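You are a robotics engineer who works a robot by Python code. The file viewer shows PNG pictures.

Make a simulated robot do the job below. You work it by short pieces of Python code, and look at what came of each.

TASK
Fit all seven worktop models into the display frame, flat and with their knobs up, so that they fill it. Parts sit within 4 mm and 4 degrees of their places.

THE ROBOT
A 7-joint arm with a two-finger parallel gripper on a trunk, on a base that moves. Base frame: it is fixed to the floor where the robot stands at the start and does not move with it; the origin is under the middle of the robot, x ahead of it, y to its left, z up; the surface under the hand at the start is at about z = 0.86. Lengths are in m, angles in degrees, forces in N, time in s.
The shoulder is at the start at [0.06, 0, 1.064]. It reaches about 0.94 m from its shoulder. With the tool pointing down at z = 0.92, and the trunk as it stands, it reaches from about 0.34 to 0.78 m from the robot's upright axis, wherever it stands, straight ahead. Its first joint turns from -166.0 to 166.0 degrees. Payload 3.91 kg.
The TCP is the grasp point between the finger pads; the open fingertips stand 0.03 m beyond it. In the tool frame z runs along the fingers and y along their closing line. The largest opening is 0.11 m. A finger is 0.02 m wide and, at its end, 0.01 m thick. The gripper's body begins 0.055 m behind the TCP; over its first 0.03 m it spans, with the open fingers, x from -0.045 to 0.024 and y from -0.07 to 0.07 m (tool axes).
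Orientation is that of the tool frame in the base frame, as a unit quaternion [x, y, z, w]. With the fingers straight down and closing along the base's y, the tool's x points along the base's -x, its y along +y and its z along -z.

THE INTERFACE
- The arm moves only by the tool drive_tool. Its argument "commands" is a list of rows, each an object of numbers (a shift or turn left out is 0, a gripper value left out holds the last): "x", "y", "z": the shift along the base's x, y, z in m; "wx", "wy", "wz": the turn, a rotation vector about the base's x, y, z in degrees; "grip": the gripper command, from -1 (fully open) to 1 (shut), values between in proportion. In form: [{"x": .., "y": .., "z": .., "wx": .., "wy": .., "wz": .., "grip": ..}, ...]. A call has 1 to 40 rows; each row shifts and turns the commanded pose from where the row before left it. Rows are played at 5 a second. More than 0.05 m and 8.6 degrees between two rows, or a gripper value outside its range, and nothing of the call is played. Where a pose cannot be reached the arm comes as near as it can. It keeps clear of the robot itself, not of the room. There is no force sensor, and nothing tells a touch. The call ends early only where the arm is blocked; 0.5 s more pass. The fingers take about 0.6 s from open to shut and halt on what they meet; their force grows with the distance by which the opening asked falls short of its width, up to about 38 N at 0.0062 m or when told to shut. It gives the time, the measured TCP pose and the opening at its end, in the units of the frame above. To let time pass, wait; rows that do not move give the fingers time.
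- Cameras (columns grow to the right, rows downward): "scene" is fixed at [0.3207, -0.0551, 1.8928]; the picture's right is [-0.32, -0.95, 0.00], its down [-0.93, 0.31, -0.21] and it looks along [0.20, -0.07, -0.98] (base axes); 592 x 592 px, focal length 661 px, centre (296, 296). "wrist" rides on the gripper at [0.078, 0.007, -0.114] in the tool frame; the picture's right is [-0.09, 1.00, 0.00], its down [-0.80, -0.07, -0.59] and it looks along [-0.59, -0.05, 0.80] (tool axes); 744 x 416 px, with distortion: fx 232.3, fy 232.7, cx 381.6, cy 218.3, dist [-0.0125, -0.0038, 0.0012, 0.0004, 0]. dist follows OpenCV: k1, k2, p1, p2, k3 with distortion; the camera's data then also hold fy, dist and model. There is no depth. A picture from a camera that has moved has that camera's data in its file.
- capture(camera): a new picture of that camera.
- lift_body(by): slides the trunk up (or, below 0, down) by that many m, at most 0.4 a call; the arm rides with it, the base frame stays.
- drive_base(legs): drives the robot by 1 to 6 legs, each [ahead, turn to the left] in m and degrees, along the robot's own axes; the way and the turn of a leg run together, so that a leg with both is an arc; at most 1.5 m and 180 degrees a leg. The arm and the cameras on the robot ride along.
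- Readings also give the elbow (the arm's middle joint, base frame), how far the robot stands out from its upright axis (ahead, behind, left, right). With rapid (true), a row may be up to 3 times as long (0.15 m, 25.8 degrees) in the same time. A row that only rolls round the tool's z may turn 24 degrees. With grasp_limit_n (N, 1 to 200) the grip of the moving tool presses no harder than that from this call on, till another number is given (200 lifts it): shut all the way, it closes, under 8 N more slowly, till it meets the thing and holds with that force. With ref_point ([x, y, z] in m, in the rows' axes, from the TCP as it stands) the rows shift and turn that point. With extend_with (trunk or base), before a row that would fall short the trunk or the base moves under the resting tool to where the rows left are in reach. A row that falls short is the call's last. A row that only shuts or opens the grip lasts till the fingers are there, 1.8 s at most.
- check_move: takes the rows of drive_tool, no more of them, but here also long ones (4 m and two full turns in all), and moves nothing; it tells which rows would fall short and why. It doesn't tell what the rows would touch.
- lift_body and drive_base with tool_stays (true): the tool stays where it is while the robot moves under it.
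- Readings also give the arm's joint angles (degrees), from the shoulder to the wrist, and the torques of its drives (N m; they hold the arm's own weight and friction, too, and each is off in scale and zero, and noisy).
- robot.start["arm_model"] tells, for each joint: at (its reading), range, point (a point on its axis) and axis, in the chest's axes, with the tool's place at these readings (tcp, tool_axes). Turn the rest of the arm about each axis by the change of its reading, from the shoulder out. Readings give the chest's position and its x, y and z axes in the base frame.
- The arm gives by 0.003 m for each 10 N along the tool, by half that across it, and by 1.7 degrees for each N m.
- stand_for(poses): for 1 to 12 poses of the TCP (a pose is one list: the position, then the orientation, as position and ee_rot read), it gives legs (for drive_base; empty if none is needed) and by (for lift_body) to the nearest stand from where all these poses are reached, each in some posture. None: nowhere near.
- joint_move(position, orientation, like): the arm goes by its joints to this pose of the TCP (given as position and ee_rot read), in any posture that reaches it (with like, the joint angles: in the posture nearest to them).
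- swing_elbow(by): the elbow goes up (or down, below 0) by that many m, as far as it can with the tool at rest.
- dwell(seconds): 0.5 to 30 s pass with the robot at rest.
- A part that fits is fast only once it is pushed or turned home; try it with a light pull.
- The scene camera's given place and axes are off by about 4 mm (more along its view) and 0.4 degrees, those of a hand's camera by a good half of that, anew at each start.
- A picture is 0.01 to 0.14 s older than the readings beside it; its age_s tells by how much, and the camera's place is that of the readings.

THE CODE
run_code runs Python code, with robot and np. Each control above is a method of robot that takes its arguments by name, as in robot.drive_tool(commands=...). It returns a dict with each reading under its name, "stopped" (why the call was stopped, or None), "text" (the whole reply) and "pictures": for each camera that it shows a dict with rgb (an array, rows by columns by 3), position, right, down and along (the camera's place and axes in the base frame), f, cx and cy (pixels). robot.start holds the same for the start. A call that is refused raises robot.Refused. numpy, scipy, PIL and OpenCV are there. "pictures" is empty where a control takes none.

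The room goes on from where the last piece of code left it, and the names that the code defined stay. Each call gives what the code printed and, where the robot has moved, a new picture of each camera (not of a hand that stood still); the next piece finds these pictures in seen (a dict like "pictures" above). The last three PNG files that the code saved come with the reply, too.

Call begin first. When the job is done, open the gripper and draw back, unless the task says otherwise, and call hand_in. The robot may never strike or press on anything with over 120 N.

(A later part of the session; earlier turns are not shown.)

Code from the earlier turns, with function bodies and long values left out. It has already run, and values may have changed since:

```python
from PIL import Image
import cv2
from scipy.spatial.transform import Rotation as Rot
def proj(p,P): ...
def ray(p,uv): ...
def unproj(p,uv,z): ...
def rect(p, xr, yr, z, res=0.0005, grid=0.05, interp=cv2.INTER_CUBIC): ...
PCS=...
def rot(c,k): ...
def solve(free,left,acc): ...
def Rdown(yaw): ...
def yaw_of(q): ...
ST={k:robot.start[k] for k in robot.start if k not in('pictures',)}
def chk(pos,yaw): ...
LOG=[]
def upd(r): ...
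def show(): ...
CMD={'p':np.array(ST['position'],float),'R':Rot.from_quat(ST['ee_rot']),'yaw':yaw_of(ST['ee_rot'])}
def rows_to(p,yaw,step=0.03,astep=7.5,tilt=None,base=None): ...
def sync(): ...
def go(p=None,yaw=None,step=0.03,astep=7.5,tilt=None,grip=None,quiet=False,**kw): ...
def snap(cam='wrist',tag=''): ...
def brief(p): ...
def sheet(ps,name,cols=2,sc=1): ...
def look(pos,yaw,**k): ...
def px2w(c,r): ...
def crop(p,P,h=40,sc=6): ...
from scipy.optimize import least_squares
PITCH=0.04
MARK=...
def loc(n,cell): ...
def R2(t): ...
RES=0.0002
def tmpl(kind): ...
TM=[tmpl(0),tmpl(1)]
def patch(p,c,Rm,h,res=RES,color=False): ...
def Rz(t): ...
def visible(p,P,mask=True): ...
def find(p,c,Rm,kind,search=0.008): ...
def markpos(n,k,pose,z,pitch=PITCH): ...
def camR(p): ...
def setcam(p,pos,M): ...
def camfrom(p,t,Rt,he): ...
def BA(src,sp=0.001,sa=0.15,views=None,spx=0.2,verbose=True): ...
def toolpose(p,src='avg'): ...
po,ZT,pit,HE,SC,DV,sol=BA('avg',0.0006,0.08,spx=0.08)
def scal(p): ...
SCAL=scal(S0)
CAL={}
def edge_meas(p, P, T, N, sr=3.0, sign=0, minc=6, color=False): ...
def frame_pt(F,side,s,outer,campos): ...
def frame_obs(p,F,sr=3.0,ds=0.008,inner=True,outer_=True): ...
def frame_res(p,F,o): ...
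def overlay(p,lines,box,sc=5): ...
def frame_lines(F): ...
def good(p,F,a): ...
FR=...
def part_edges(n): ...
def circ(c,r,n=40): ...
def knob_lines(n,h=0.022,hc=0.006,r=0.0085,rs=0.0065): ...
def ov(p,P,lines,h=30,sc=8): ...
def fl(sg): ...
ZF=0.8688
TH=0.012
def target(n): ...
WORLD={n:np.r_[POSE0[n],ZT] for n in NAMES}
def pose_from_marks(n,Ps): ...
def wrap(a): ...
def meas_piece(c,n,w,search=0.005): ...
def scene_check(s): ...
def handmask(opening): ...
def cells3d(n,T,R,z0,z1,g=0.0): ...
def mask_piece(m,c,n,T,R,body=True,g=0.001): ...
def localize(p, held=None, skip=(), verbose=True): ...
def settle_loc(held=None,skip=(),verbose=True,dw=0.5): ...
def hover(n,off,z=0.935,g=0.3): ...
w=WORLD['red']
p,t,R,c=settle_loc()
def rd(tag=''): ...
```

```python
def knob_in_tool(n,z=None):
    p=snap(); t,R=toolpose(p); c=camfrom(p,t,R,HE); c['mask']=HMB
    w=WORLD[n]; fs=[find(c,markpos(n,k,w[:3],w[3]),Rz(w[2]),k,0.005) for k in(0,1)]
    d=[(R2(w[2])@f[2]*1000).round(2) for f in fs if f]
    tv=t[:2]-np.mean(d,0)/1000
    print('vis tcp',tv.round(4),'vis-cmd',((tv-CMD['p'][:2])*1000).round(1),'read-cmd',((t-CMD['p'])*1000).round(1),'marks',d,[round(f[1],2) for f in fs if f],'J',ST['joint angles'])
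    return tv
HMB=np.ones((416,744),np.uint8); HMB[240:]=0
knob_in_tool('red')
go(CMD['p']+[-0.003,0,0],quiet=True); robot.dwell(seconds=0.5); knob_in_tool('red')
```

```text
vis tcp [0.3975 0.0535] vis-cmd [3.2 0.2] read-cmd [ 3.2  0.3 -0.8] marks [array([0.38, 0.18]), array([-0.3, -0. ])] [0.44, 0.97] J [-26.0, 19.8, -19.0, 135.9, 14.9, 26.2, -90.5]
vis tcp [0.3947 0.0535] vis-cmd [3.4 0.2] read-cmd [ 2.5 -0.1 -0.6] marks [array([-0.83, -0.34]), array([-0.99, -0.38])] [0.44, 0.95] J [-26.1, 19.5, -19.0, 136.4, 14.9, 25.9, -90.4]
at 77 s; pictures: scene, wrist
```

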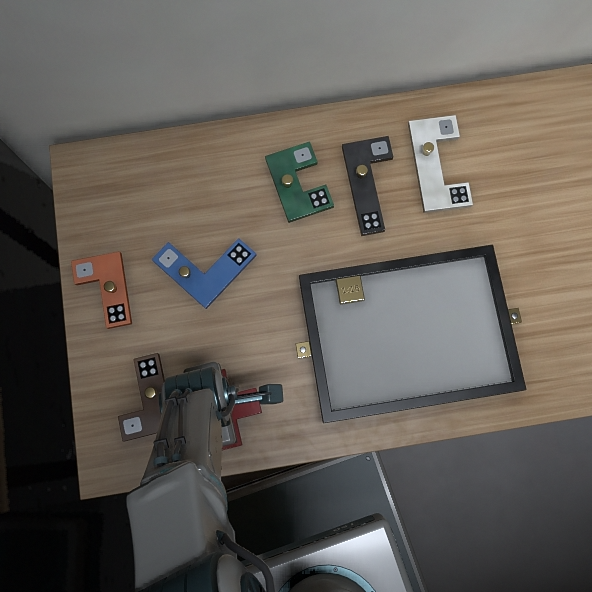

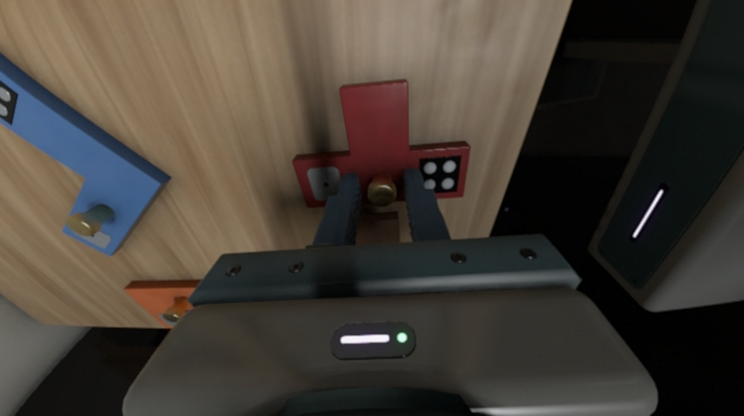

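```python
def tmpl0():
    h=0.0045; g=np.arange(-round(h/RES),round(h/RES)+1)*RES; X,Y=np.meshgrid(g,g,indexing='ij')
    return cv2.GaussianBlur((np.hypot(X,Y)>0.0018).astype(np.float32),(0,0),3.0)
TM[0]=tmpl0()
def grip(g,n=3,**k):
    r=upd(robot.drive_tool(commands=[dict(grip=g)]+[dict(x=0)]*(n-1),**k)); return r
grip(1,4); robot.dwell(seconds=0.5); pa=snap(); show()
def tool_cam(p):
    c=camfrom(p,np.zeros(3),Rot.identity(),HE); c['mask']=HMB; return c
def held_guess(n,t,R):
    w=WORLD[n]; return R.inv().apply(np.array([w[0],w[1],w[3]])-t), R.inv().as_matrix()@Rz(w[2])
t,R=toolpose(pa); ht,hR=held_guess('red',t,R); print(ht,hR.round(3))
def held_marks(p,n,ht,hR,se=0.004):
    c=tool_cam(p); return [find(c,ht+hR@np.r_[loc(n,MARK[n][k])*PITCH,0],hR,k,se) for k in(0,1)]
print(held_marks(pa,'red',ht,hR))
go(CMD['p']+[0,0,0.03],step=0.008,quiet=True); robot.dwell(seconds=0.5); pb=snap(); show()
print(held_marks(pb,'red',ht,hR))
sheet([cv2.resize(q['rgb'][60:250,280:490],None,fx=4,fy=4,interpolation=cv2.INTER_CUBIC) for q in(pa,pb)],'a.png')
```

```text
pos [0.3936, 0.0528, 0.9055] yaw 85.06 q [-0.676, 0.737, 0.001, 0.0] open 0.0167 J [-26.1, 19.5, -19.0, 136.4, 14.9, 25.9, -90.4] elbow [0.2072, 0.0613, 1.4114] chest [0.0004, -0.0006, 1.0638] stop None
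[ 5.68995028e-06 -5.88263052e-04  3.37549761e-02] [[ 0.    -1.    -0.002]
 [-1.    -0.     0.002]
 [-0.002  0.002 -1.   ]]
[(array([325.83515878, 184.28958812]), 0.8601851463317871, array([-0.00075191, -0.00035753])), (array([438.82679646, 175.65972208]), 0.9661309719085693, array([-0.00093977, -0.00042664]))]
pos [0.3948, 0.0532, 0.9359] yaw 85.06 q [-0.676, 0.737, 0.002, 0.001] open 0.0167 J [-28.2, 14.9, -21.2, 135.5, 10.8, 31.2, -86.7] elbow [0.1815, 0.0516, 1.4216] chest [0.0004, -0.0006, 1.0638] stop None
[(array([325.50851406, 184.21532944]), 0.8413166999816895, array([-0.00053213, -0.0004364 ])), (array([438.85451738, 175.66089625]), 0.9656524658203125, array([-0.00095916, -0.00042414]))]
at 81 s; pictures: scene, wrist, a.png
```

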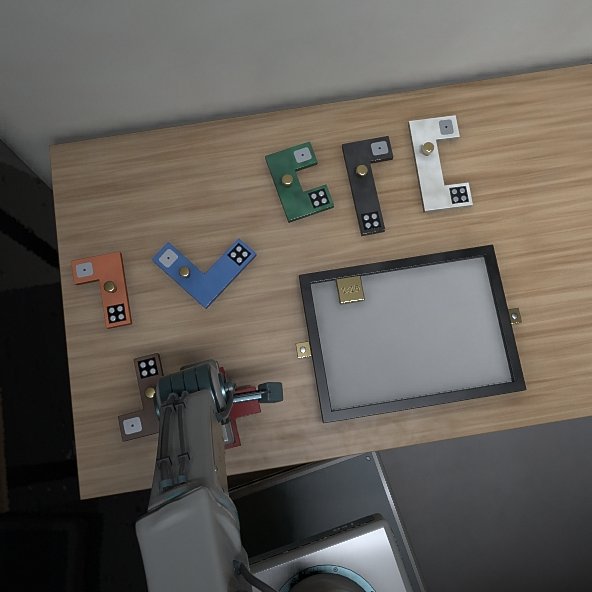

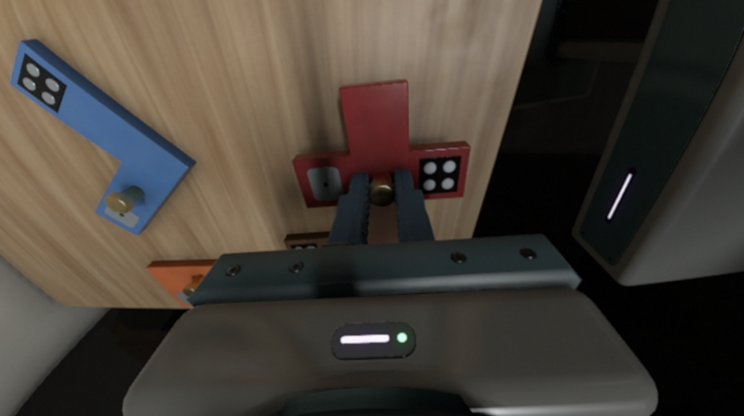

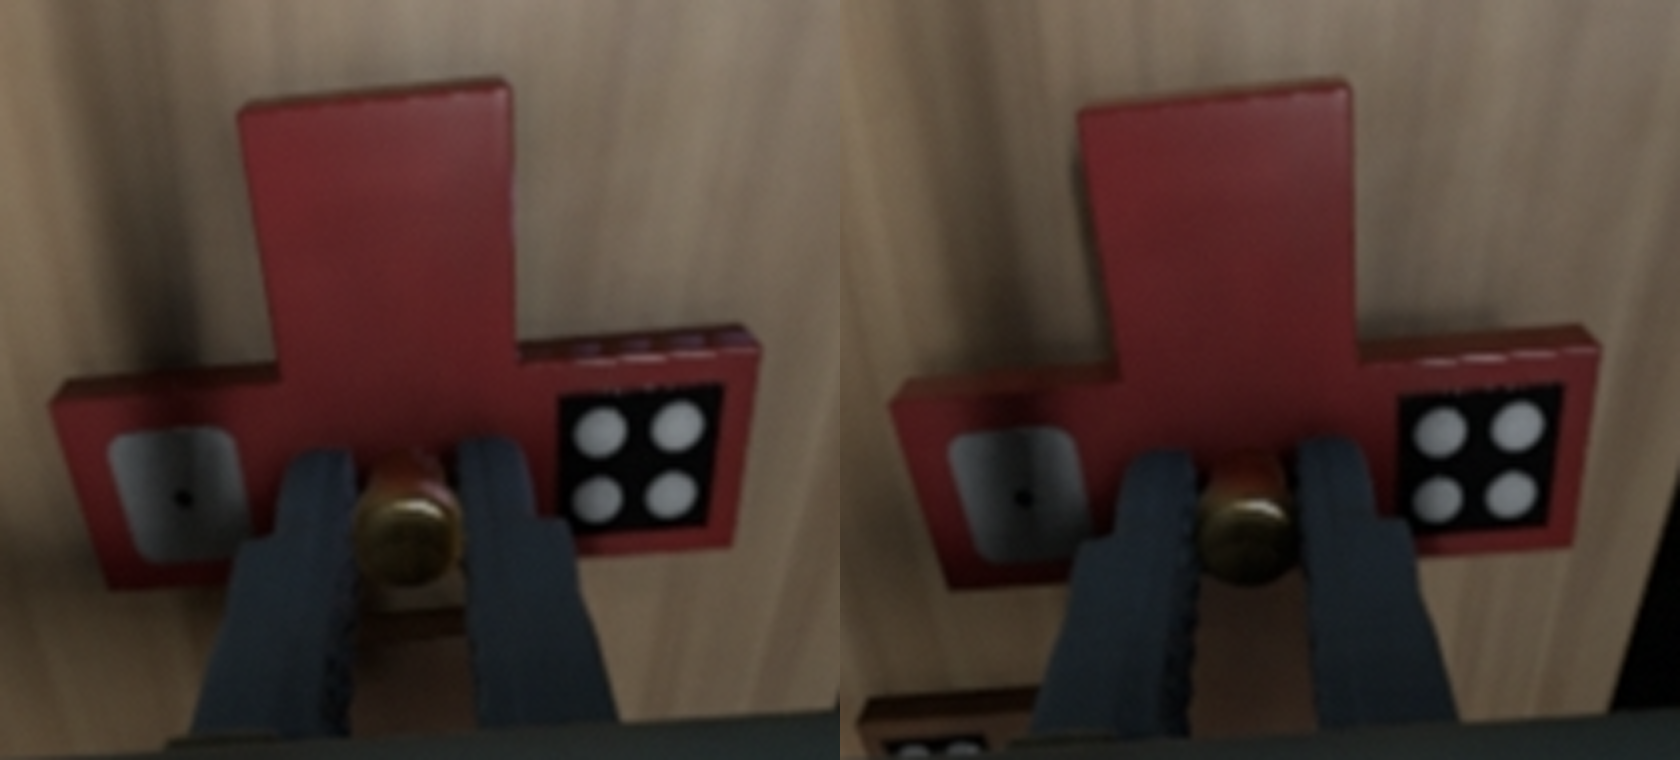

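```python
from scipy.special import erf
_find=find
def find(p,c,Rm,kind,search=0.008):
    f=_find(p,c,Rm,kind,search)
    if f is None or f[1]<0.5: return None
    P=np.asarray(c)+Rm[:,:2]@f[2]; h=0.0125 if kind else 0.0048; rs=0.0005 if kind else 0.0003
    im,_=patch(p,P,Rm,h,rs); g=np.arange(-round(h/rs),round(h/rs)+1)*rs*1000; X,Y=np.meshgrid(g,g,indexing='ij'); X=X.ravel();Y=Y.ravel();I=im.ravel()
    def res(x):
        u=X-x[0];v=Y-x[1]
        if kind:
            cs,sn=np.cos(x[3]),np.sin(x[3]); u,v=cs*u+sn*v,-sn*u+cs*v
            T=0.5+0.5*erf((4.6-np.hypot(abs(u)-6.5,abs(v)-6.5))/abs(x[2])); A=np.stack([T,T*X,T*Y,T*X*Y,1+0*X,X,Y],1)
        else:
            T=1-min(abs(x[3]),1.2)*(0.5+0.5*erf((1.8-np.hypot(u,v))/abs(x[2]))); A=np.stack([T,T*X,T*Y,T*X*X,T*Y*Y,T*X*Y],1)
        return A@np.linalg.lstsq(A,I,rcond=None)[0]-I
    s=least_squares(res,[0,0,0.9,0.0 if kind else 0.7],diff_step=None,max_nfev=15)
    if np.hypot(*s.x[:2])>1.0: return None
    q=np.sqrt(max(0,1-np.mean(s.fun**2)/I.var()))
    o=f[2]+s.x[:2]/1000
    return proj(p,np.asarray(c)+Rm[:,:2]@o),float(q if f[1]>0.6 else f[1]),o
def held_edges(c,n,ht,hR,sr=1.75):
    o=[]; cs=PCS[n][0]
    for m,N in part_edges(n):
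        for s_ in(-0.010,0,0.010):
            q=np.r_[m-N*0.001+np.array([-N[1],N[0]])*s_,0]; N3=hR@np.r_[N,0]; T3=hR@np.array([-N[1],N[0],0])
            f=(c['position']-(ht+hR@q))@N3
            if f>-0.004: continue
            e=edge_meas(c,ht+hR@q,T3,N3,sr,minc=4)
            if e: o.append((q,e[0],e[1]))
    return o
def fit_held(p,n,ht,hR,zprior=None,verbose=True):
    c=tool_cam(p); fs=held_marks(p,n,ht,hR)
    Q=[np.r_[loc(n,MARK[n][k])*PITCH,0] for k in(0,1) if fs[k] and fs[k][1]>0.8]; U=[f[0] for f in fs if f and f[1]>0.8]
    z0=ht[2] if zprior is None else zprior; x=np.zeros(6); eo=[]
    def pose(x): return ht+x[:3],Rot.from_rotvec(x[3:],degrees=True).as_matrix()@hR
    def res(x):
        t,R=pose(x); r=[x[:2]/0.003,[(t[2]-z0)/0.0005],R[:2,2]/np.radians(0.35),[x[5]/3]]
        if Q: r.append(((proj(c,t+np.array(Q)@R.T)-U)/0.1).ravel())
        if eo: r.append(((proj(c,t+np.array([e[0] for e in eo])@R.T)-[e[1] for e in eo])*[e[2] for e in eo]).sum(1)/0.5)
        return np.concatenate(r)
    for it in range(3):
        s=least_squares(res,x,x_scale=[1e-3]*3+[0.3]*3,loss='soft_l1',f_scale=1.5); x=s.x
        if it<2:
            c['mask']=handmask(p['opening']); eo=held_edges(c,n,*pose(x))
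    t,R=pose(x)
    if verbose: print('  held',n,(t*1000).round(2),'yaw %.2f'%np.degrees(np.arctan2(R[1,0],R[0,0])),'tilt',np.degrees(R[:2,2]).round(2),'marks',[None if f is None else (f[0].round(2).tolist(),round(f[1],2)) for f in fs],'res',(s.fun[6:6+2*len(Q)]*0.1).round(2),'edges',len(eo),'%.2f'%np.median(abs(s.fun[6+2*len(Q):])*0.5) if eo else '')
    return t,R
Z0=ht[2]
fit_held(pa,'red',ht,hR,Z0); ht,hR=fit_held(pb,'red',ht,hR,Z0)
HELD=['red',ht,hR]; WORLD.pop('red')
def place_pose(n,zb,yawnear):
    # tool position and yaw that put the held part at its target with its underside at zb
    T=target(n); _,ht,hR=HELD
    Rp=Rdown(0).as_matrix()@hR; y=T[2]-np.degrees(np.arctan2(Rp[1,0],Rp[0,0])); y=yawnear+wrap(y-yawnear)
    return np.array([T[0],T[1],zb+TH])-Rdown(y).apply(ht),y
pp,py=place_pose('red',0.90,-100); print(pp,py)
go([*CMD['p'][:2],0.965],quiet=True)
go([*pp[:2],0.965],py,step=0.02,astep=6,quiet=True)
go(pp,step=0.01,quiet=True)
def part_err(p,t,R,verbose=True):
    n=HELD[0]; HELD[1],HELD[2]=fit_held(p,n,HELD[1],HELD[2],Z0,verbose)
    P=t+R.apply(HELD[1]); M=R.as_matrix()@HELD[2]; T=target(n)
    e=np.array([P[0]-T[0],P[1]-T[1],wrap(np.degrees(np.arctan2(M[1,0],M[0,0]))-T[2])]); zb=P[2]-TH
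    if verbose: print('  ERR mm',(e[:2]*1000).round(2),'deg %.2f'%e[2],'underside z %.4f'%zb,'(over floor %.1f mm)'%((zb-ZF)*1000),'tilt',np.degrees(M[:2,2]).round(2))
    return e,zb,M
p,t,R,c=settle_loc(HELD); e,zb,M=part_err(p,t,R); show()
```

```text
held red [ 0.69  0.12 33.24] yaw -89.94 tilt [-0.36  0.12] marks [([325.5, 184.23], 0.99), ([438.67, 175.74], 0.98)] res [ 0.02 -0.02 -0.02 -0.02] edges 15 0.28
  held red [ 0.7   0.19 33.27] yaw -89.72 tilt [-0.26  0.43] marks [([325.45, 184.16], 0.98), ([438.69, 175.73], 0.98)] res [ 0.06 -0.05 -0.02 -0.  ] edges 15 0.26
[ 0.43813311 -0.34769987  0.94527141] -99.52308916183483
  loc dx [ 0.28  0.59 -0.49  0.03  0.01  0.  ] sd [0.1  0.15 0.08 0.03] pts {'whi0': 0.02, 'whi1': 0.03} edges {(0, 1): (34, -0.0), (1, 0): (1, -0.1), (1, 1): (6, 0.09), (2, 0): (19, -0.04), (2, 1): (17, 0.01)}
  true [ 0.4411 -0.3476  0.9434] true-cmd [ 3.   0.1 -1.9] rot err [-0.05  0.04  0.27]
  held red [ 0.68  0.15 33.17] yaw -89.80 tilt [-0.14  0.25] marks [([325.42, 184.27], 0.99), ([438.63, 175.81], 0.98)] res [ 0.06 -0.06  0.05  0.02] edges 15 0.36
  ERR mm [2.89 0.05] deg 0.35 underside z 0.8982 (over floor 29.4 mm) tilt [ 0.26 -0.13]
pos [0.4409, -0.3482, 0.9434] yaw -99.24 q [0.762, 0.648, -0.001, 0.0] open 0.0167 J [2.2, 47.7, -58.7, 101.3, 47.2, 59.4, 20.2] elbow [0.3515, -0.0444, 1.3038] chest [-0.0002, -0.0002, 1.0639] stop None
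at 89 s; pictures: scene, wrist
```

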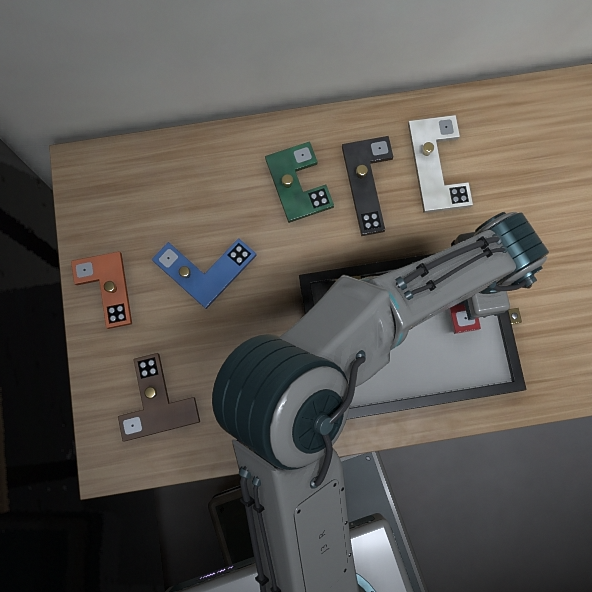

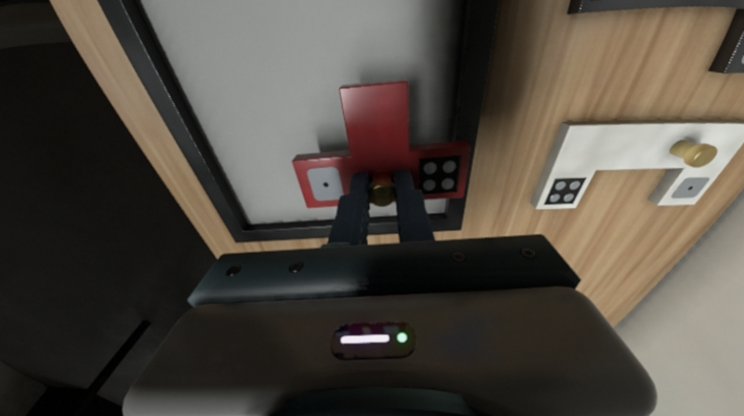

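```python
def servo(zb_goal,e,zb,gain=1.0,step=0.004,verbose=False,bias=(0,0)):
    d=np.array([-(e[0]-bias[0])*gain,-(e[1]-bias[1])*gain,zb_goal-zb])
    go(CMD['p']+d,CMD['yaw']-e[2]*gain,step=step,quiet=True)
    p,t,R,c=settle_loc(HELD,verbose=verbose); e,zb,M=part_err(p,t,R,verbose)
    print('moved',(d*1000).round(1),'-> err mm',(e[:2]*1000).round(2),'deg %.2f'%e[2],'over floor %.1f'%((zb-ZF)*1000),'tilt',np.degrees(M[:2,2]).round(2),'true-cmd',((t-CMD['p'])*1000).round(1),'held',(HELD[1]*1000).round(1))
    return e,zb,c,t,R
for zg in(0.890,0.885,0.882):
    e,zb,c,t,R=servo(zg,e,zb)
```

```text
moved [-2.9 -0.1 -8.2] -> err mm [0.75 0.53] deg -0.17 over floor 21.3 tilt [ 0.33 -0.25] true-cmd [ 3.7  0.7 -1.8] held [ 0.7  0.2 33.2]
moved [-0.8 -0.5 -5.1] -> err mm [-1.18  0.05] deg -0.14 over floor 16.1 tilt [ 0.29 -0.21] true-cmd [ 2.5  0.7 -2. ] held [ 0.7  0.2 33.2]
moved [ 1.2 -0.  -2.9] -> err mm [ 0.04 -0.56] deg -0.12 over floor 13.2 tilt [ 0.24 -0.2 ] true-cmd [ 2.6  0.2 -1.9] held [ 0.7  0.2 33.2]
at 93 s; pictures: scene, wrist
```

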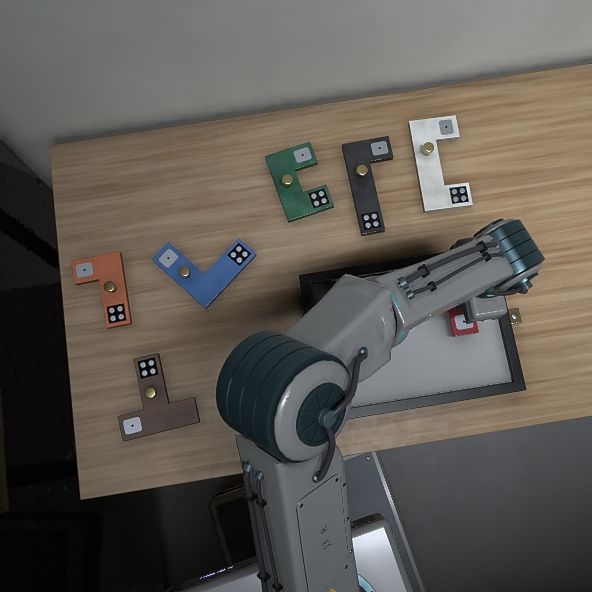

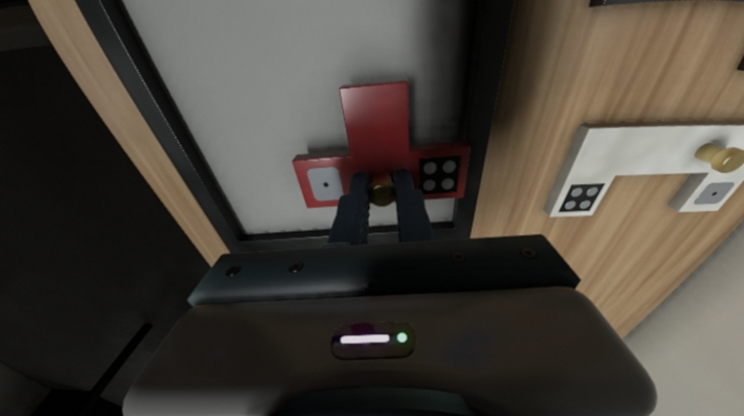

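```python
for zg in(0.010,0.007,0.004,0.0015):
    e,zb,c,t,R=servo(ZF+zg,e,zb,gain=0.8)
print(ST['joint torques'])
```

```text
moved [-0.   0.4 -3.2] -> err mm [0.75 0.12] deg 0.42 over floor 11.0 tilt [ 0.19 -0.18] true-cmd [ 3.3  0.4 -0.9] held [ 0.6  0.1 33.2]
moved [-0.6 -0.1 -4. ] -> err mm [-0.78  0.63] deg -0.05 over floor 6.9 tilt [ 0.22 -0.06] true-cmd [ 2.4  1.  -1. ] held [ 0.6  0.1 33.2]
moved [ 0.6 -0.5 -2.9] -> err mm [-0.67  0.5 ] deg -0.02 over floor 4.0 tilt [ 0.14 -0.07] true-cmd [ 1.9  1.4 -0.9] held [ 0.6  0.1 33.2]
moved [ 0.5 -0.4 -2.5] -> err mm [0.06 0.26] deg -0.06 over floor 1.8 tilt [ 0.23 -0.07] true-cmd [ 2.1  1.6 -0.6] held [ 0.6  0.1 33.2]
[0.14, -16.7, -6.84, -5.0, 0.01, -0.01, -0.02]
at 97 s; pictures: scene, wrist
```

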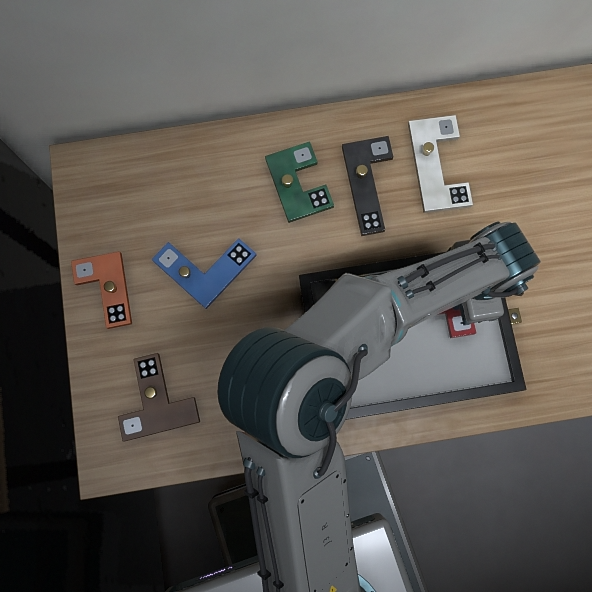

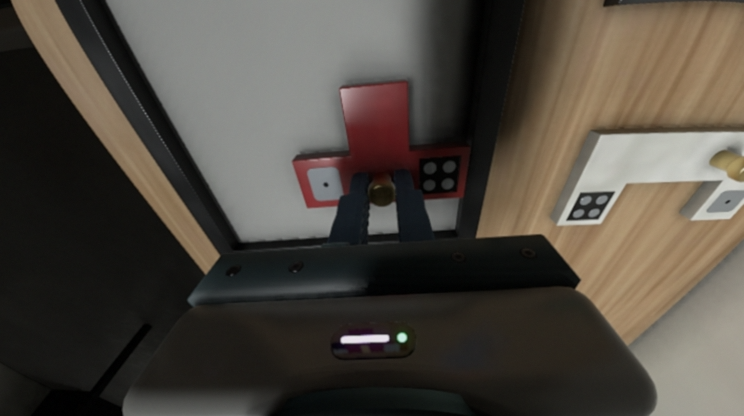

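```python
e,zb,c,t,R=servo(ZF-0.0003,e,zb,gain=0.8,verbose=True); print(ST['joint torques'])
e,zb,c,t,R=servo(zb-0.001,e,zb,gain=0.5,verbose=True); print(ST['joint torques'])
```

```text
loc dx [ 0.34 -0.7  -0.23  0.01  0.05 -0.05] sd [0.08 0.22 0.06 0.05] pts {'whi0': 0.03, 'whi1': 0.08} edges {(0, 1): (32, 0.01), (1, 0): (5, 0.04), (1, 1): (16, 0.03)}
  true [ 0.4385 -0.3475  0.9138] true-cmd [ 2.3  1.6 -0.5] rot err [-0.13  0.06  0.01]
  held red [ 0.61  0.13 33.26] yaw -89.82 tilt [-0.21  0.24] marks [([325.47, 184.29], 0.99), ([438.59, 175.86], 0.98)] res [ 0.05 -0.04  0.03 -0.  ] edges 15 0.33
  ERR mm [0.23 0.04] deg -0.07 underside z 0.8685 (over floor -0.3 mm) tilt [ 0.27 -0.12]
moved [-0.1 -0.2 -2.1] -> err mm [0.23 0.04] deg -0.07 over floor -0.3 tilt [ 0.27 -0.12] true-cmd [ 2.3  1.6 -0.5] held [ 0.6  0.1 33.3]
[-0.06, -16.65, -6.8, -4.76, 0.0, -0.03, -0.04]
  loc dx [ 0.35 -0.69 -0.19  0.01  0.05 -0.09] sd [0.08 0.23 0.06 0.05] pts {'whi0': 0.01, 'whi1': 0.07} edges {(0, 1): (32, 0.03), (1, 0): (5, 0.01), (1, 1): (17, 0.04)}
  true [ 0.4384 -0.3476  0.9133] true-cmd [2.3 1.5 0. ] rot err [-0.1  -0.02 -0.08]
  held red [ 0.7   0.13 33.21] yaw -89.83 tilt [-0.24  0.24] marks [([325.41, 184.23], 0.99), ([438.62, 175.76], 0.98)] res [ 0.07 -0.05  0.03 -0.01] edges 15 0.33
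  ERR mm [0.18 0.01] deg -0.12 underside z 0.8681 (over floor -0.7 mm) tilt [ 0.17 -0.18]
moved [-0.1 -0.  -1. ] -> err mm [0.18 0.01] deg -0.12 over floor -0.7 tilt [ 0.17 -0.18] true-cmd [2.3 1.5 0. ] held [ 0.7  0.1 33.2]
[-0.27, -15.85, -5.47, -4.21, 0.17, -0.27, -0.07]
at 99 s; pictures: scene, wrist
```

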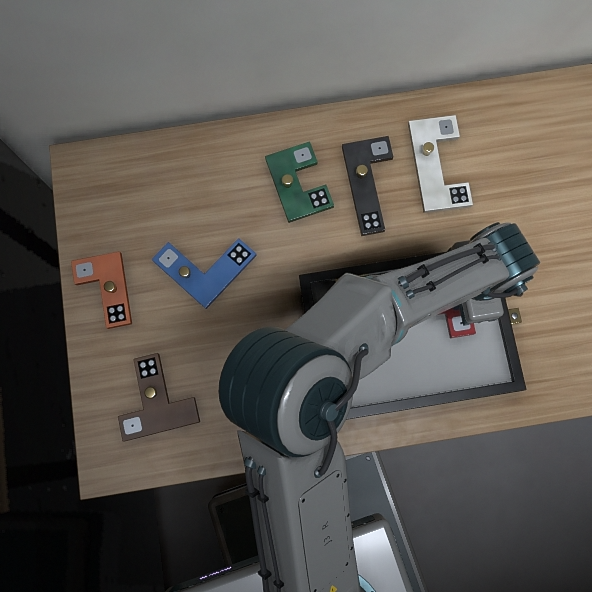

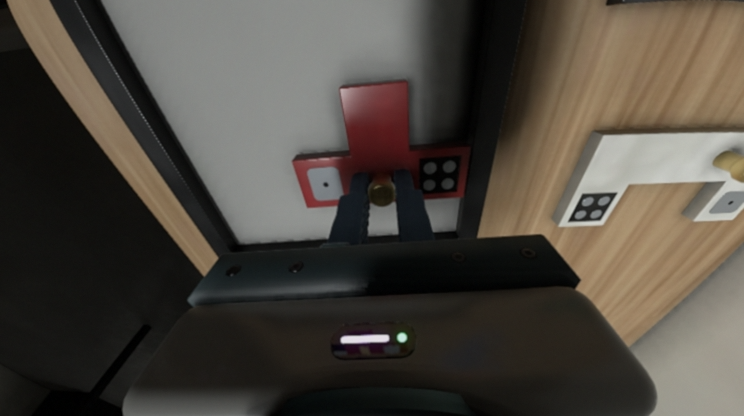

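```python
ZF=0.8682
def release(g=0.3):
    n=HELD[0]; grip(g,4); WORLD[n]=np.r_[target(n),ZF+TH]
    go(CMD['p']+[0,0,0.03],step=0.008,quiet=True); go([*CMD['p'][:2],0.985],quiet=True)
release()
go([0.40,0.20,1.0],-95,quiet=True); robot.dwell(seconds=0.5)
s=snap('scene'); o=scene_check(s); show()
```

```text
green [ 0.7054 -0.1601  0.3528] diff mm/deg [-0.07  0.07  0.01] len err 0.15
dark [ 0.6816 -0.2788 -8.1679] diff mm/deg [-0.08 -0.08 -0.01] len err 0.15
white [  0.6835  -0.3944 -11.5088] diff mm/deg [0.03 0.01 0.05] len err 0.19
orange [ 0.6292  0.1582 -7.5706] diff mm/deg [ 0.05 -0.02 -0.02] len err 0.04
blue [ 0.6143  0.0409 29.0335] diff mm/deg [ 0.14  0.02 -0.07] len err 0.15
brown [ 0.4514  0.1441 -4.8671] diff mm/deg [0.06 0.02 0.1 ] len err 0.10
red [  0.4384  -0.347  170.3533] diff mm/deg [-0.06  0.07  0.16] len err -0.25
pos [0.4009, 0.2013, 0.9981] yaw -94.94 q [0.737, 0.676, 0.0, 0.003] open 0.0387 J [-93.0, 40.1, -81.8, 122.1, 46.5, 60.9, 81.4] elbow [0.0857, 0.2496, 1.3499] chest [0.0003, -0.0006, 1.0636] stop None
at 107 s; pictures: scene, wrist
```

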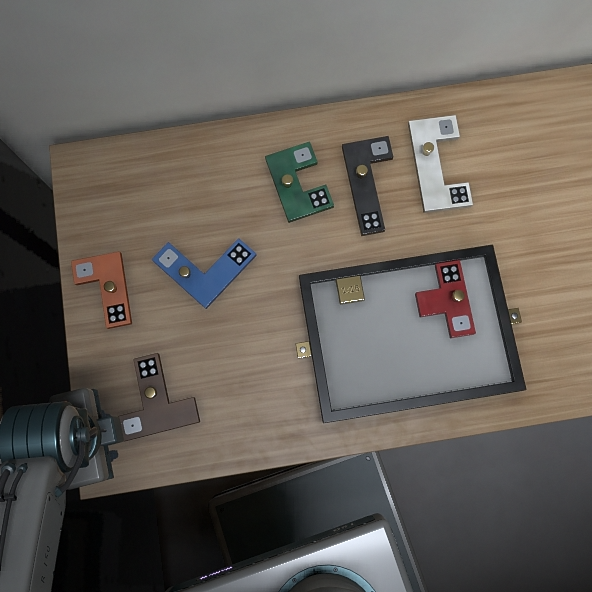

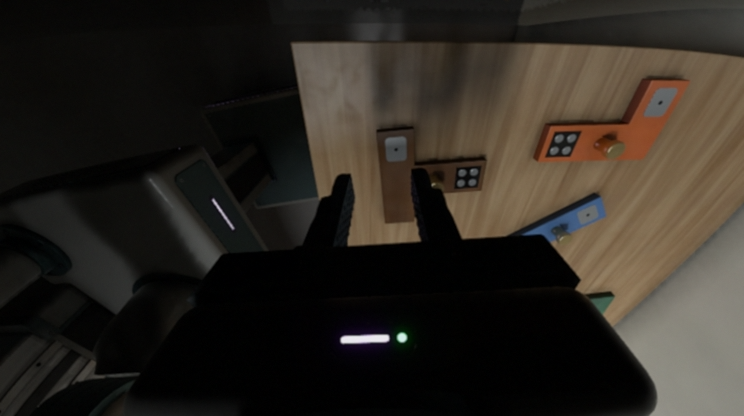

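```python
WORLD['red'][:3]=o['red']
def see_part(n,se=0.005):
    upd(robot.dwell(seconds=0.5)); p=snap(); t,R=toolpose(p); c=camfrom(p,t,R,HE); c['mask']=HMB
    w=WORLD[n]; fs=[find(c,markpos(n,k,w[:3],w[3]),Rz(w[2]),k,se) for k in(0,1)]
    d=[R2(w[2])@f[2] for f in fs if f and f[1]>0.85]
    if not d: print('  marks not seen',fs); return None
    off=w[:2]+np.mean(d,0)-t[:2]
    print('  knob-tcp mm',(off*1000).round(1),'z %.4f'%t[2],'marks',(np.array(d)*1000).round(1).tolist(),'open',ST['opening'])
    return off,t
def hover(n,off,z=0.932,g=0.3):
    w=WORLD[n]; yaw=w[2]+off
    if CMD['p'][2]<0.97: go([*CMD['p'][:2],0.975],quiet=True)
    go([w[0],w[1],0.975],yaw,grip=g,quiet=True); go([w[0],w[1],z],quiet=True,step=0.015)
    r=see_part(n); show(); return r
r=hover('brown',-90)
```

```text
knob-tcp mm [-0.  -2.2] z 0.9288 marks [[0.2, -0.5], [-0.2, 0.2]] open 0.0387
pos [0.4515, 0.1461, 0.9288] yaw -94.78 q [0.736, 0.677, 0.0, 0.001] open 0.0387 J [-73.1, 44.9, -68.6, 121.6, 54.5, 53.6, 67.3] elbow [0.1768, 0.2573, 1.3234] chest [0.0002, -0.0005, 1.0641] stop None
at 110 s; pictures: scene, wrist
```

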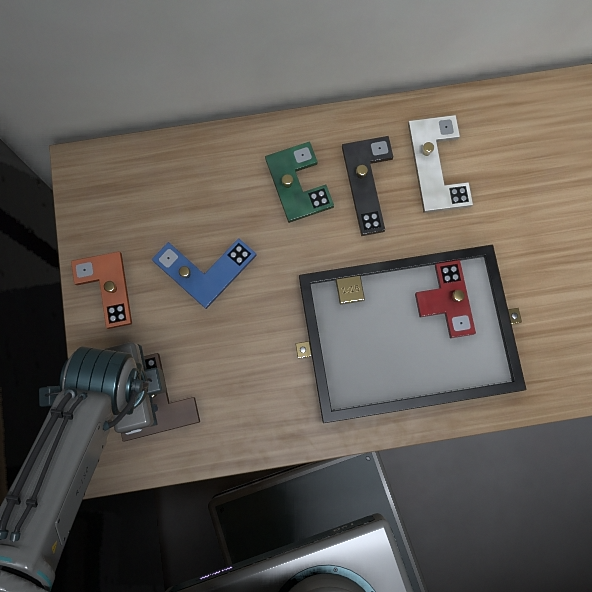

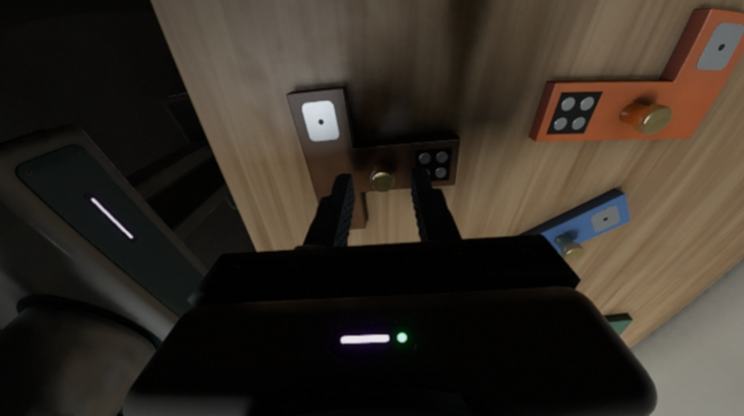

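```python
def pick(n,r,zg=0.9058):
    global HELD,Z0
    for z in(0.912,zg):
        off,t=r; go(CMD['p']+[off[0],off[1],z-t[2]],step=0.007,quiet=True); r=see_part(n)
        if r is None: raise RuntimeError('part not seen')
    for i in range(2):
        off,t=r
        if np.linalg.norm(off)<0.0009 and abs(t[2]-zg)<0.0015: break
        go(CMD['p']+[off[0],off[1],zg-t[2]],quiet=True); r=see_part(n)
    grip(1,4); upd(robot.dwell(seconds=0.5)); pa=snap(); print('  opening',ST['opening'])
    assert 0.014<ST['opening']<0.02
    t,R,c=localize(pa,skip=(n,)); ht,hR=held_guess(n,t,R); Z0=ht[2]; print('  Z0',Z0)
    ht,hR=fit_held(pa,n,ht,hR,Z0)
    go(CMD['p']+[0,0,0.03],step=0.008,quiet=True); upd(robot.dwell(seconds=0.5)); pb=snap()
    ht,hR=fit_held(pb,n,ht,hR,Z0); HELD=[n,ht,hR]; WORLD.pop(n); show()
pick('brown',r)
```

```text
knob-tcp mm [-1.8 -0.1] z 0.9145 marks [[0.2, -1.2], [0.1, -0.6]] open 0.0387
  knob-tcp mm [ 0.2 -0.3] z 0.9051 marks [[0.6, -1.6], [0.5, -1.0]] open 0.0387
  opening 0.0165
  loc dx [-0.81  1.24  0.25 -0.03 -0.03  0.01] sd [0.27 0.17 0.36 0.05] pts {'ora1': 0.07, 'blu0': 0.08} edges {}
  Z0 0.03325245131433805
  held brown [-0.41  0.08 33.32] yaw 89.81 tilt [-0.06  0.12] marks [([311.16, 128.47], 1.0), ([438.49, 176.87], 0.97)] res [-0.02  0.    0.01 -0.01] edges 13 0.15
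  held brown [-0.4   0.08 33.32] yaw 89.78 tilt [-0.06  0.07] marks [([311.15, 128.46], 1.0), ([438.5, 176.86], 0.97)] res [-0.01  0.    0.01 -0.01] edges 13 0.08
pos [0.4522, 0.1439, 0.9359] yaw -94.78 q [0.736, 0.677, 0.0, 0.001] open 0.0165 J [-73.4, 44.4, -69.5, 121.3, 53.5, 54.3, 67.7] elbow [0.1726, 0.2523, 1.3282] chest [0.0003, -0.0006, 1.0633] stop None
at 116 s; pictures: scene, wrist
```

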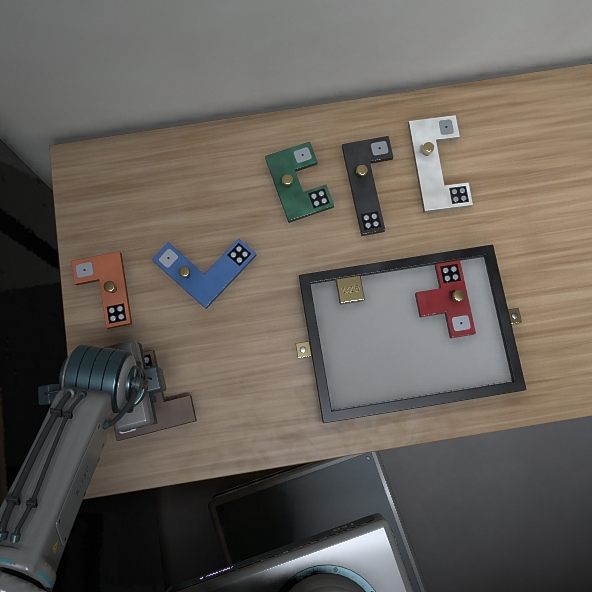

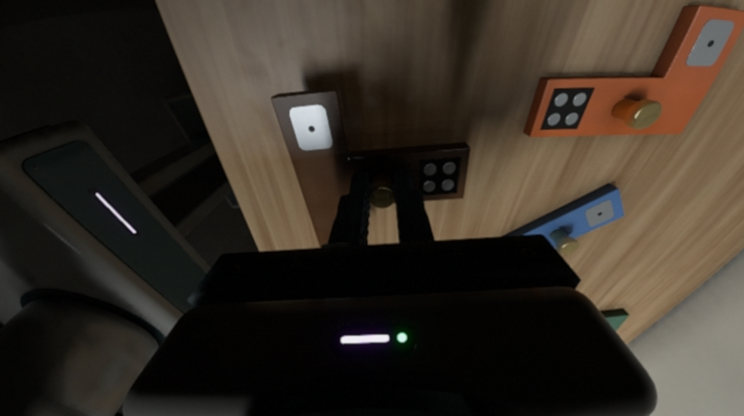

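```python
def carry(yawnear):
    n=HELD[0]; pp,py=place_pose(n,0.898,yawnear); print(pp,py)
    go([*CMD['p'][:2],0.97],quiet=True)
    go([*pp[:2],0.97],py,step=0.02,astep=6,quiet=True)
    go(pp,step=0.01,quiet=True)
    p,t,R,c=settle_loc(HELD); e,zb,M=part_err(p,t,R); show()
    for zg in(0.889,0.8855,0.883):
        e,zb,c,t,R=servo(zg,e,zb,gain=0.9,verbose=zg==0.883)
    return e,zb,c,t,R
e,zb,c,t,R=carry(80)
```

```text
[ 0.45206678 -0.26860747  0.94331948] 79.98274131025988
  loc dx [ 0.01 -0.33 -0.66 -0.03 -0.01  0.03] sd [0.06 0.07 0.07 0.02] pts {'gre0': 0.11, 'dar0': 0.14, 'dar1': 0.17, 'red0': 0.09, 'red1': 0.05} edges {(0, 1): (34, -0.06), (1, 1): (9, 0.0)}
  true [ 0.4547 -0.2674  0.9419] true-cmd [ 2.7  1.2 -1.4] rot err [0.02 0.14 0.15]
  held brown [-0.24  0.28 32.2 ] yaw 90.35 tilt [-0.12  1.73] marks [([311.08, 128.53], 1.0), ([438.7, 177.11], 0.99)] res [-0.13  0.01  0.03  0.  ] edges 13 0.34
  ERR mm [2.38 1.08] deg -0.41 underside z 0.8977 (over floor 29.5 mm) tilt [-1.54  0.4 ]
pos [0.4534, -0.2665, 0.9427] yaw 80.18 q [-0.644, 0.765, 0.001, -0.001] open 0.0165 J [10.8, 31.3, -29.7, 109.4, 21.3, 45.0, -132.3] elbow [0.2774, -0.0626, 1.3692] chest [0.0007, 0.0004, 1.0623] stop None
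moved [-2.1 -1.  -8.7] -> err mm [ 0.81 -0.8 ] deg 0.62 over floor 19.9 tilt [ 0.2  -0.03] true-cmd [ 3.1  0.2 -1.6] held [-0.4  0.1 32.9]
moved [-0.7  0.7 -2.6] -> err mm [-0.05 -0.49] deg 0.12 over floor 18.5 tilt [ 0.26 -0.03] true-cmd [ 3.  -0.3 -0.4] held [-0.4  0.1 33. ]
  loc dx [ 0.23  0.07 -0.29 -0.    0.   -0.03] sd [0.06 0.06 0.06 0.02] pts {'gre0': 0.09, 'dar0': 0.12, 'dar1': 0.17, 'red0': 0.18, 'red1': 0.14} edges {(0, 1): (32, -0.06), (1, 1): (34, 0.17)}
  true [ 0.4522 -0.2692  0.9282] true-cmd [ 3.  -0.7 -0.1] rot err [0.06 0.25 0.44]
  held brown [-0.37  0.13 32.93] yaw 89.84 tilt [0.01 0.1 ] marks [([311.07, 128.54], 1.0), ([438.7, 177.11], 0.98)] res [ 0.03 -0.01 -0.02 -0.02] edges 13 0.18
  ERR mm [-0.03 -0.54] deg 0.09 underside z 0.8833 (over floor 15.1 mm) tilt [ 0.16 -0.05]
moved [ 0.   0.4 -3.7] -> err mm [-0.03 -0.54] deg 0.09 over floor 15.1 tilt [ 0.16 -0.05] true-cmd [ 3.  -0.7 -0.1] held [-0.4  0.1 32.9]
at 128 s; pictures: scene, wrist
```

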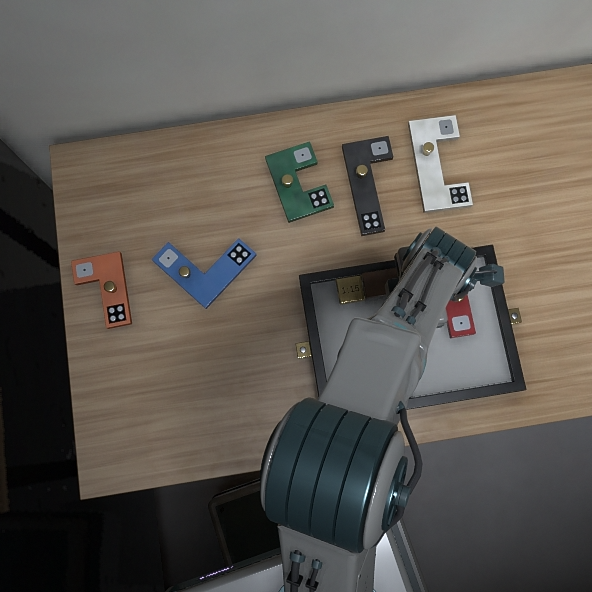

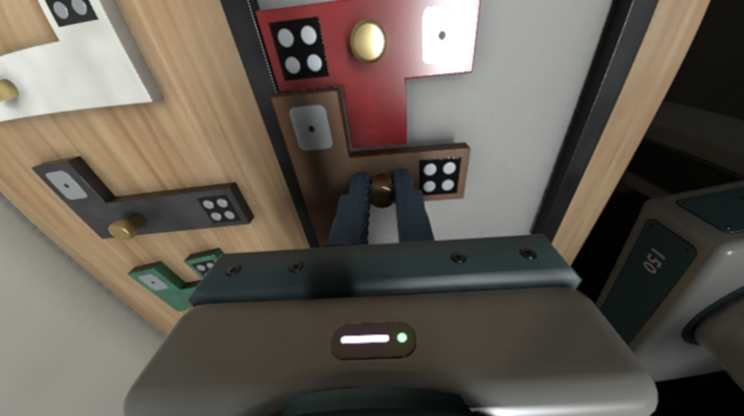

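```python
def frect(c,xr,yr,z,res=0.0001):
    xs=np.arange(xr[1],xr[0],-res); ys=np.arange(yr[1],yr[0],-res); X,Y=np.meshgrid(xs,ys,indexing='ij'); M=Rz(FR[2])
    P=np.array([FR[0],FR[1],z])+X[...,None]*M[:,0]+Y[...,None]*M[:,1]; uv=proj(c,P).astype(np.float32)
    o=cv2.remap(c['rgb'],uv[...,0],uv[...,1],cv2.INTER_CUBIC); o=(255*(o/255.)**0.75).astype(np.uint8)
    for x in np.arange(-0.1,0.101,0.04):
        r=int(round((xr[1]-x)/res))
        if 0<=r<o.shape[0]: o[r,::6]=(255,255,0)
    for y in np.arange(-0.14,0.141,0.04):
        r=int(round((yr[1]-y)/res))
        if 0<=r<o.shape[1]: o[::6,r]=(255,255,0)
    return o
sheet([frect(q,(0.052,0.108),(0.052,0.108),0.8785) for q in (CAL[16],CAL[15],CAL[13],CAL[10],CAL[2],SCAL)],'a.png',3)
```

```text
at 128 s; pictures: a.png
```

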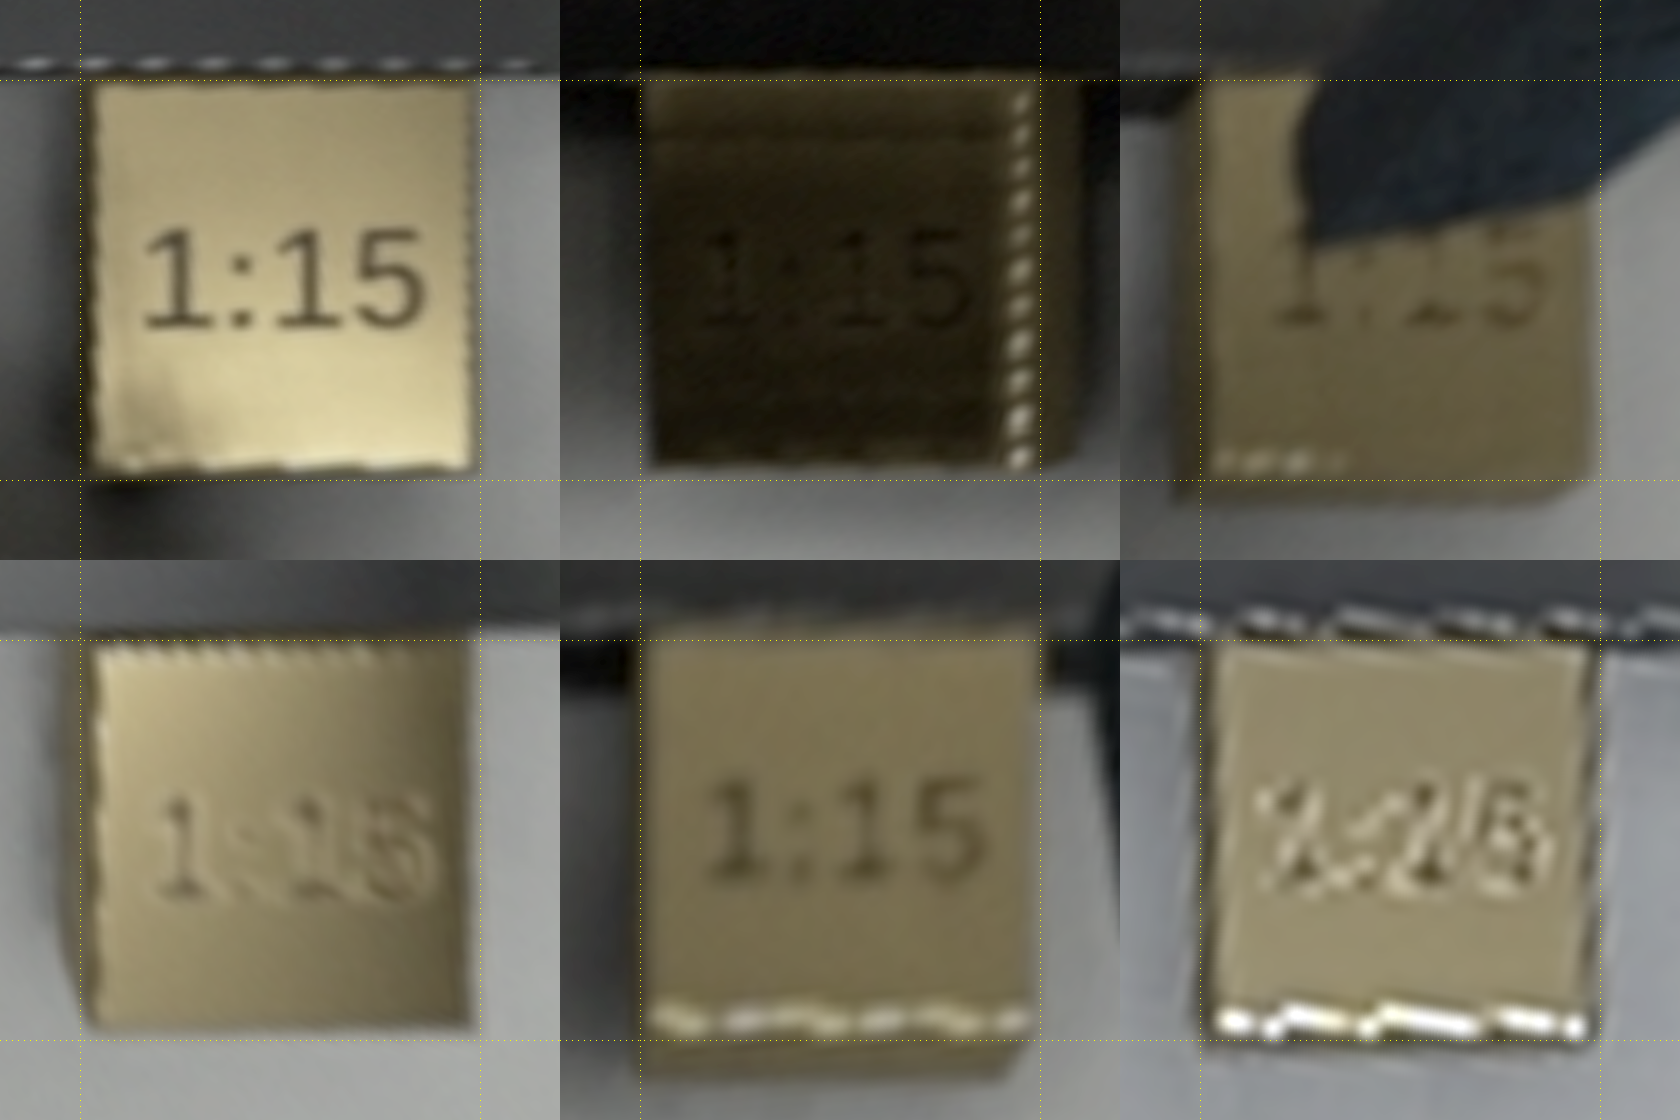

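```python
def part_err(p,t,R,verbose=True):
    n,ht,hR=HELD; c=tool_cam(p); fs=held_marks(p,n,ht,hR)
    dev=[None if f is None or f[1]<0.8 else (f[2]*1000).round(2) for f in fs]
    mx=max([np.linalg.norm(d) for d in dev if d is not None],default=9)
    if verbose or mx>0.5: print('  marks in hand moved mm',dev)
    if mx>1.0: raise RuntimeError('part moved in the hand')
    P=t+R.apply(ht); M=R.as_matrix()@hR; T=target(n)
    e=np.array([P[0]-T[0],P[1]-T[1],wrap(np.degrees(np.arctan2(M[1,0],M[0,0]))-T[2])]); zb=P[2]-TH
    if verbose: print('  ERR mm',(e[:2]*1000).round(2),'deg %.2f'%e[2],'(over floor %.1f mm)'%((zb-ZF)*1000),'tilt',np.degrees(M[:2,2]).round(2))
    return e,zb,M
def worst(n,e):
    T=target(n); w=0
    for cell in PCS[n][0]:
        for a in(-.5,.5):
            for b in(-.5,.5):
                q=(loc(n,cell)+[a,b])*PITCH; d=e[:2]+R2(T[2]+e[2])@q-R2(T[2])@q
                w=max(w,abs(R2(-FR[2])@d).max())
    return w
def insert(e,zb):
    n=HELD[0]
    # line up just above the neighbours' tops, then go in
    for i in range(5):
        if worst(n,e)<0.0007 and zb<ZF+0.0142: break
        e,zb,c,t,R=servo(ZF+0.0133,e,zb,gain=0.8)
    else: raise RuntimeError('not lined up')
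    for zg in(0.0105,0.008,0.005,0.0025,0.0008):
        z_before=zb; e,zb,c,t,R=servo(ZF+zg,e,zb,gain=0.7); print('     worst %.2f'%(worst(n,e)*1000),ST['joint torques'])
        if zb-(ZF+zg)>0.002: raise RuntimeError('not going down')
    for i in range(3):
        if worst(n,e)<0.0005: break
        e,zb,c,t,R=servo(ZF+0.0008,e,zb,gain=0.7)
    e,zb,c,t,R=servo(ZF-0.0004,e,zb,gain=0.5,verbose=True); print(ST['joint torques'])
    return e,zb
HELD[1],HELD[2]=fit_held(LOG[-1],'brown',HELD[1],HELD[2],Z0)
e,zb,M=part_err(LOG[-1],t,R)
e,zb=insert(e,zb)
```

```text
held brown [-0.37  0.13 32.93] yaw 89.84 tilt [0.01 0.1 ] marks [([311.07, 128.54], 1.0), ([438.7, 177.11], 0.98)] res [ 0.03 -0.01 -0.02 -0.02] edges 13 0.18
  marks in hand moved mm [array([-0.02, -0.01]), array([ 0.01, -0.01])]
  ERR mm [-0.03 -0.54] deg 0.09 (over floor 15.1 mm) tilt [ 0.16 -0.05]
moved [ 0.   0.4 -1.8] -> err mm [0.44 0.44] deg 0.08 over floor 12.7 tilt [ 0.16 -0.08] true-cmd [ 3.4 -0.2 -0.7] held [-0.4  0.1 32.9]
moved [-0.3 -0.3 -2.2] -> err mm [0.52 0.43] deg -0.42 over floor 10.3 tilt [ 0.2  -0.11] true-cmd [ 3.8  0.1 -0.9] held [-0.4  0.1 32.9]
     worst 0.95 [0.08, -15.29, -1.97, -5.69, 0.02, -0.07, -0.04]
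moved [-0.4 -0.3 -2.3] -> err mm [-0.44  0.55] deg 0.10 over floor 7.9 tilt [-0.22  0.08] true-cmd [ 3.   0.6 -1. ] held [-0.4  0.1 32.9]
     worst 0.64 [0.01, -15.36, -1.87, -5.66, 0.05, -0.02, -0.04]
moved [ 0.3 -0.4 -2.9] -> err mm [-0.33  0.55] deg 0.09 over floor 4.5 tilt [-0.24  0.06] true-cmd [ 2.8  1.  -1.5] held [-0.4  0.1 32.9]
     worst 0.58 [0.05, -15.45, -1.87, -5.41, 0.02, -0.07, -0.03]
moved [ 0.2 -0.4 -2. ] -> err mm [-0.13  0.45] deg 0.09 over floor 2.6 tilt [-0.24  0.07] true-cmd [ 2.8  1.3 -1.4] held [-0.4  0.1 32.9]
     worst 0.51 [0.18, -15.33, -2.1, -5.22, 0.01, -0.07, -0.05]
moved [ 0.1 -0.3 -1.8] -> err mm [ 0.57 -0.84] deg 0.09 over floor 1.2 tilt [-0.24  0.06] true-cmd [ 3.4  0.3 -1. ] held [-0.4  0.1 32.9]
     worst 0.83 [0.15, -15.6, -2.18, -5.3, 0.01, -0.08, -0.01]
moved [-0.4  0.6 -0.4] -> err mm [-0.32 -0.36] deg -0.38 over floor 0.8 tilt [-0.2   0.07] true-cmd [ 2.9  0.2 -1. ] held [-0.4  0.1 32.9]
moved [ 0.2  0.3 -0. ] -> err mm [-0.82  0.56] deg 0.13 over floor 0.5 tilt [-0.14  0.03] true-cmd [ 2.2  0.8 -1.3] held [-0.4  0.1 32.9]
moved [ 0.6 -0.4  0.3] -> err mm [-0.02 -0.57] deg 0.12 over floor 0.2 tilt [-0.11  0.  ] true-cmd [ 2.5  0.1 -2. ] held [-0.4  0.1 32.9]
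  loc dx [ 0.44 -0.84  0.01  0.03 -0.01  0.14] sd [0.05 0.05 0.05 0.02] pts {'gre0': 0.06, 'dar0': 0.19, 'dar1': 0.21, 'red0': 0.12, 'red1': 0.18} edges {(0, 1): (31, 0.03), (1, 1): (31, -0.1)}
  true [ 0.4524 -0.2683  0.9139] true-cmd [ 2.7  0.7 -0.8] rot err [-0.01 -0.03  0.47]
  marks in hand moved mm [array([0.07, 0.02]), array([ 0.02, -0.05])]
  ERR mm [0.29 0.29] deg 0.14 (over floor 0.8 mm) tilt [-0.13  0.01]
moved [ 0.   0.3 -0.6] -> err mm [0.29 0.29] deg 0.14 over floor 0.8 tilt [-0.13  0.01] true-cmd [ 2.7  0.7 -0.8] held [-0.4  0.1 32.9]
[0.12, -15.16, -1.77, -5.56, 0.04, -0.05, -0.07]
at 138 s; pictures: scene, wrist
```

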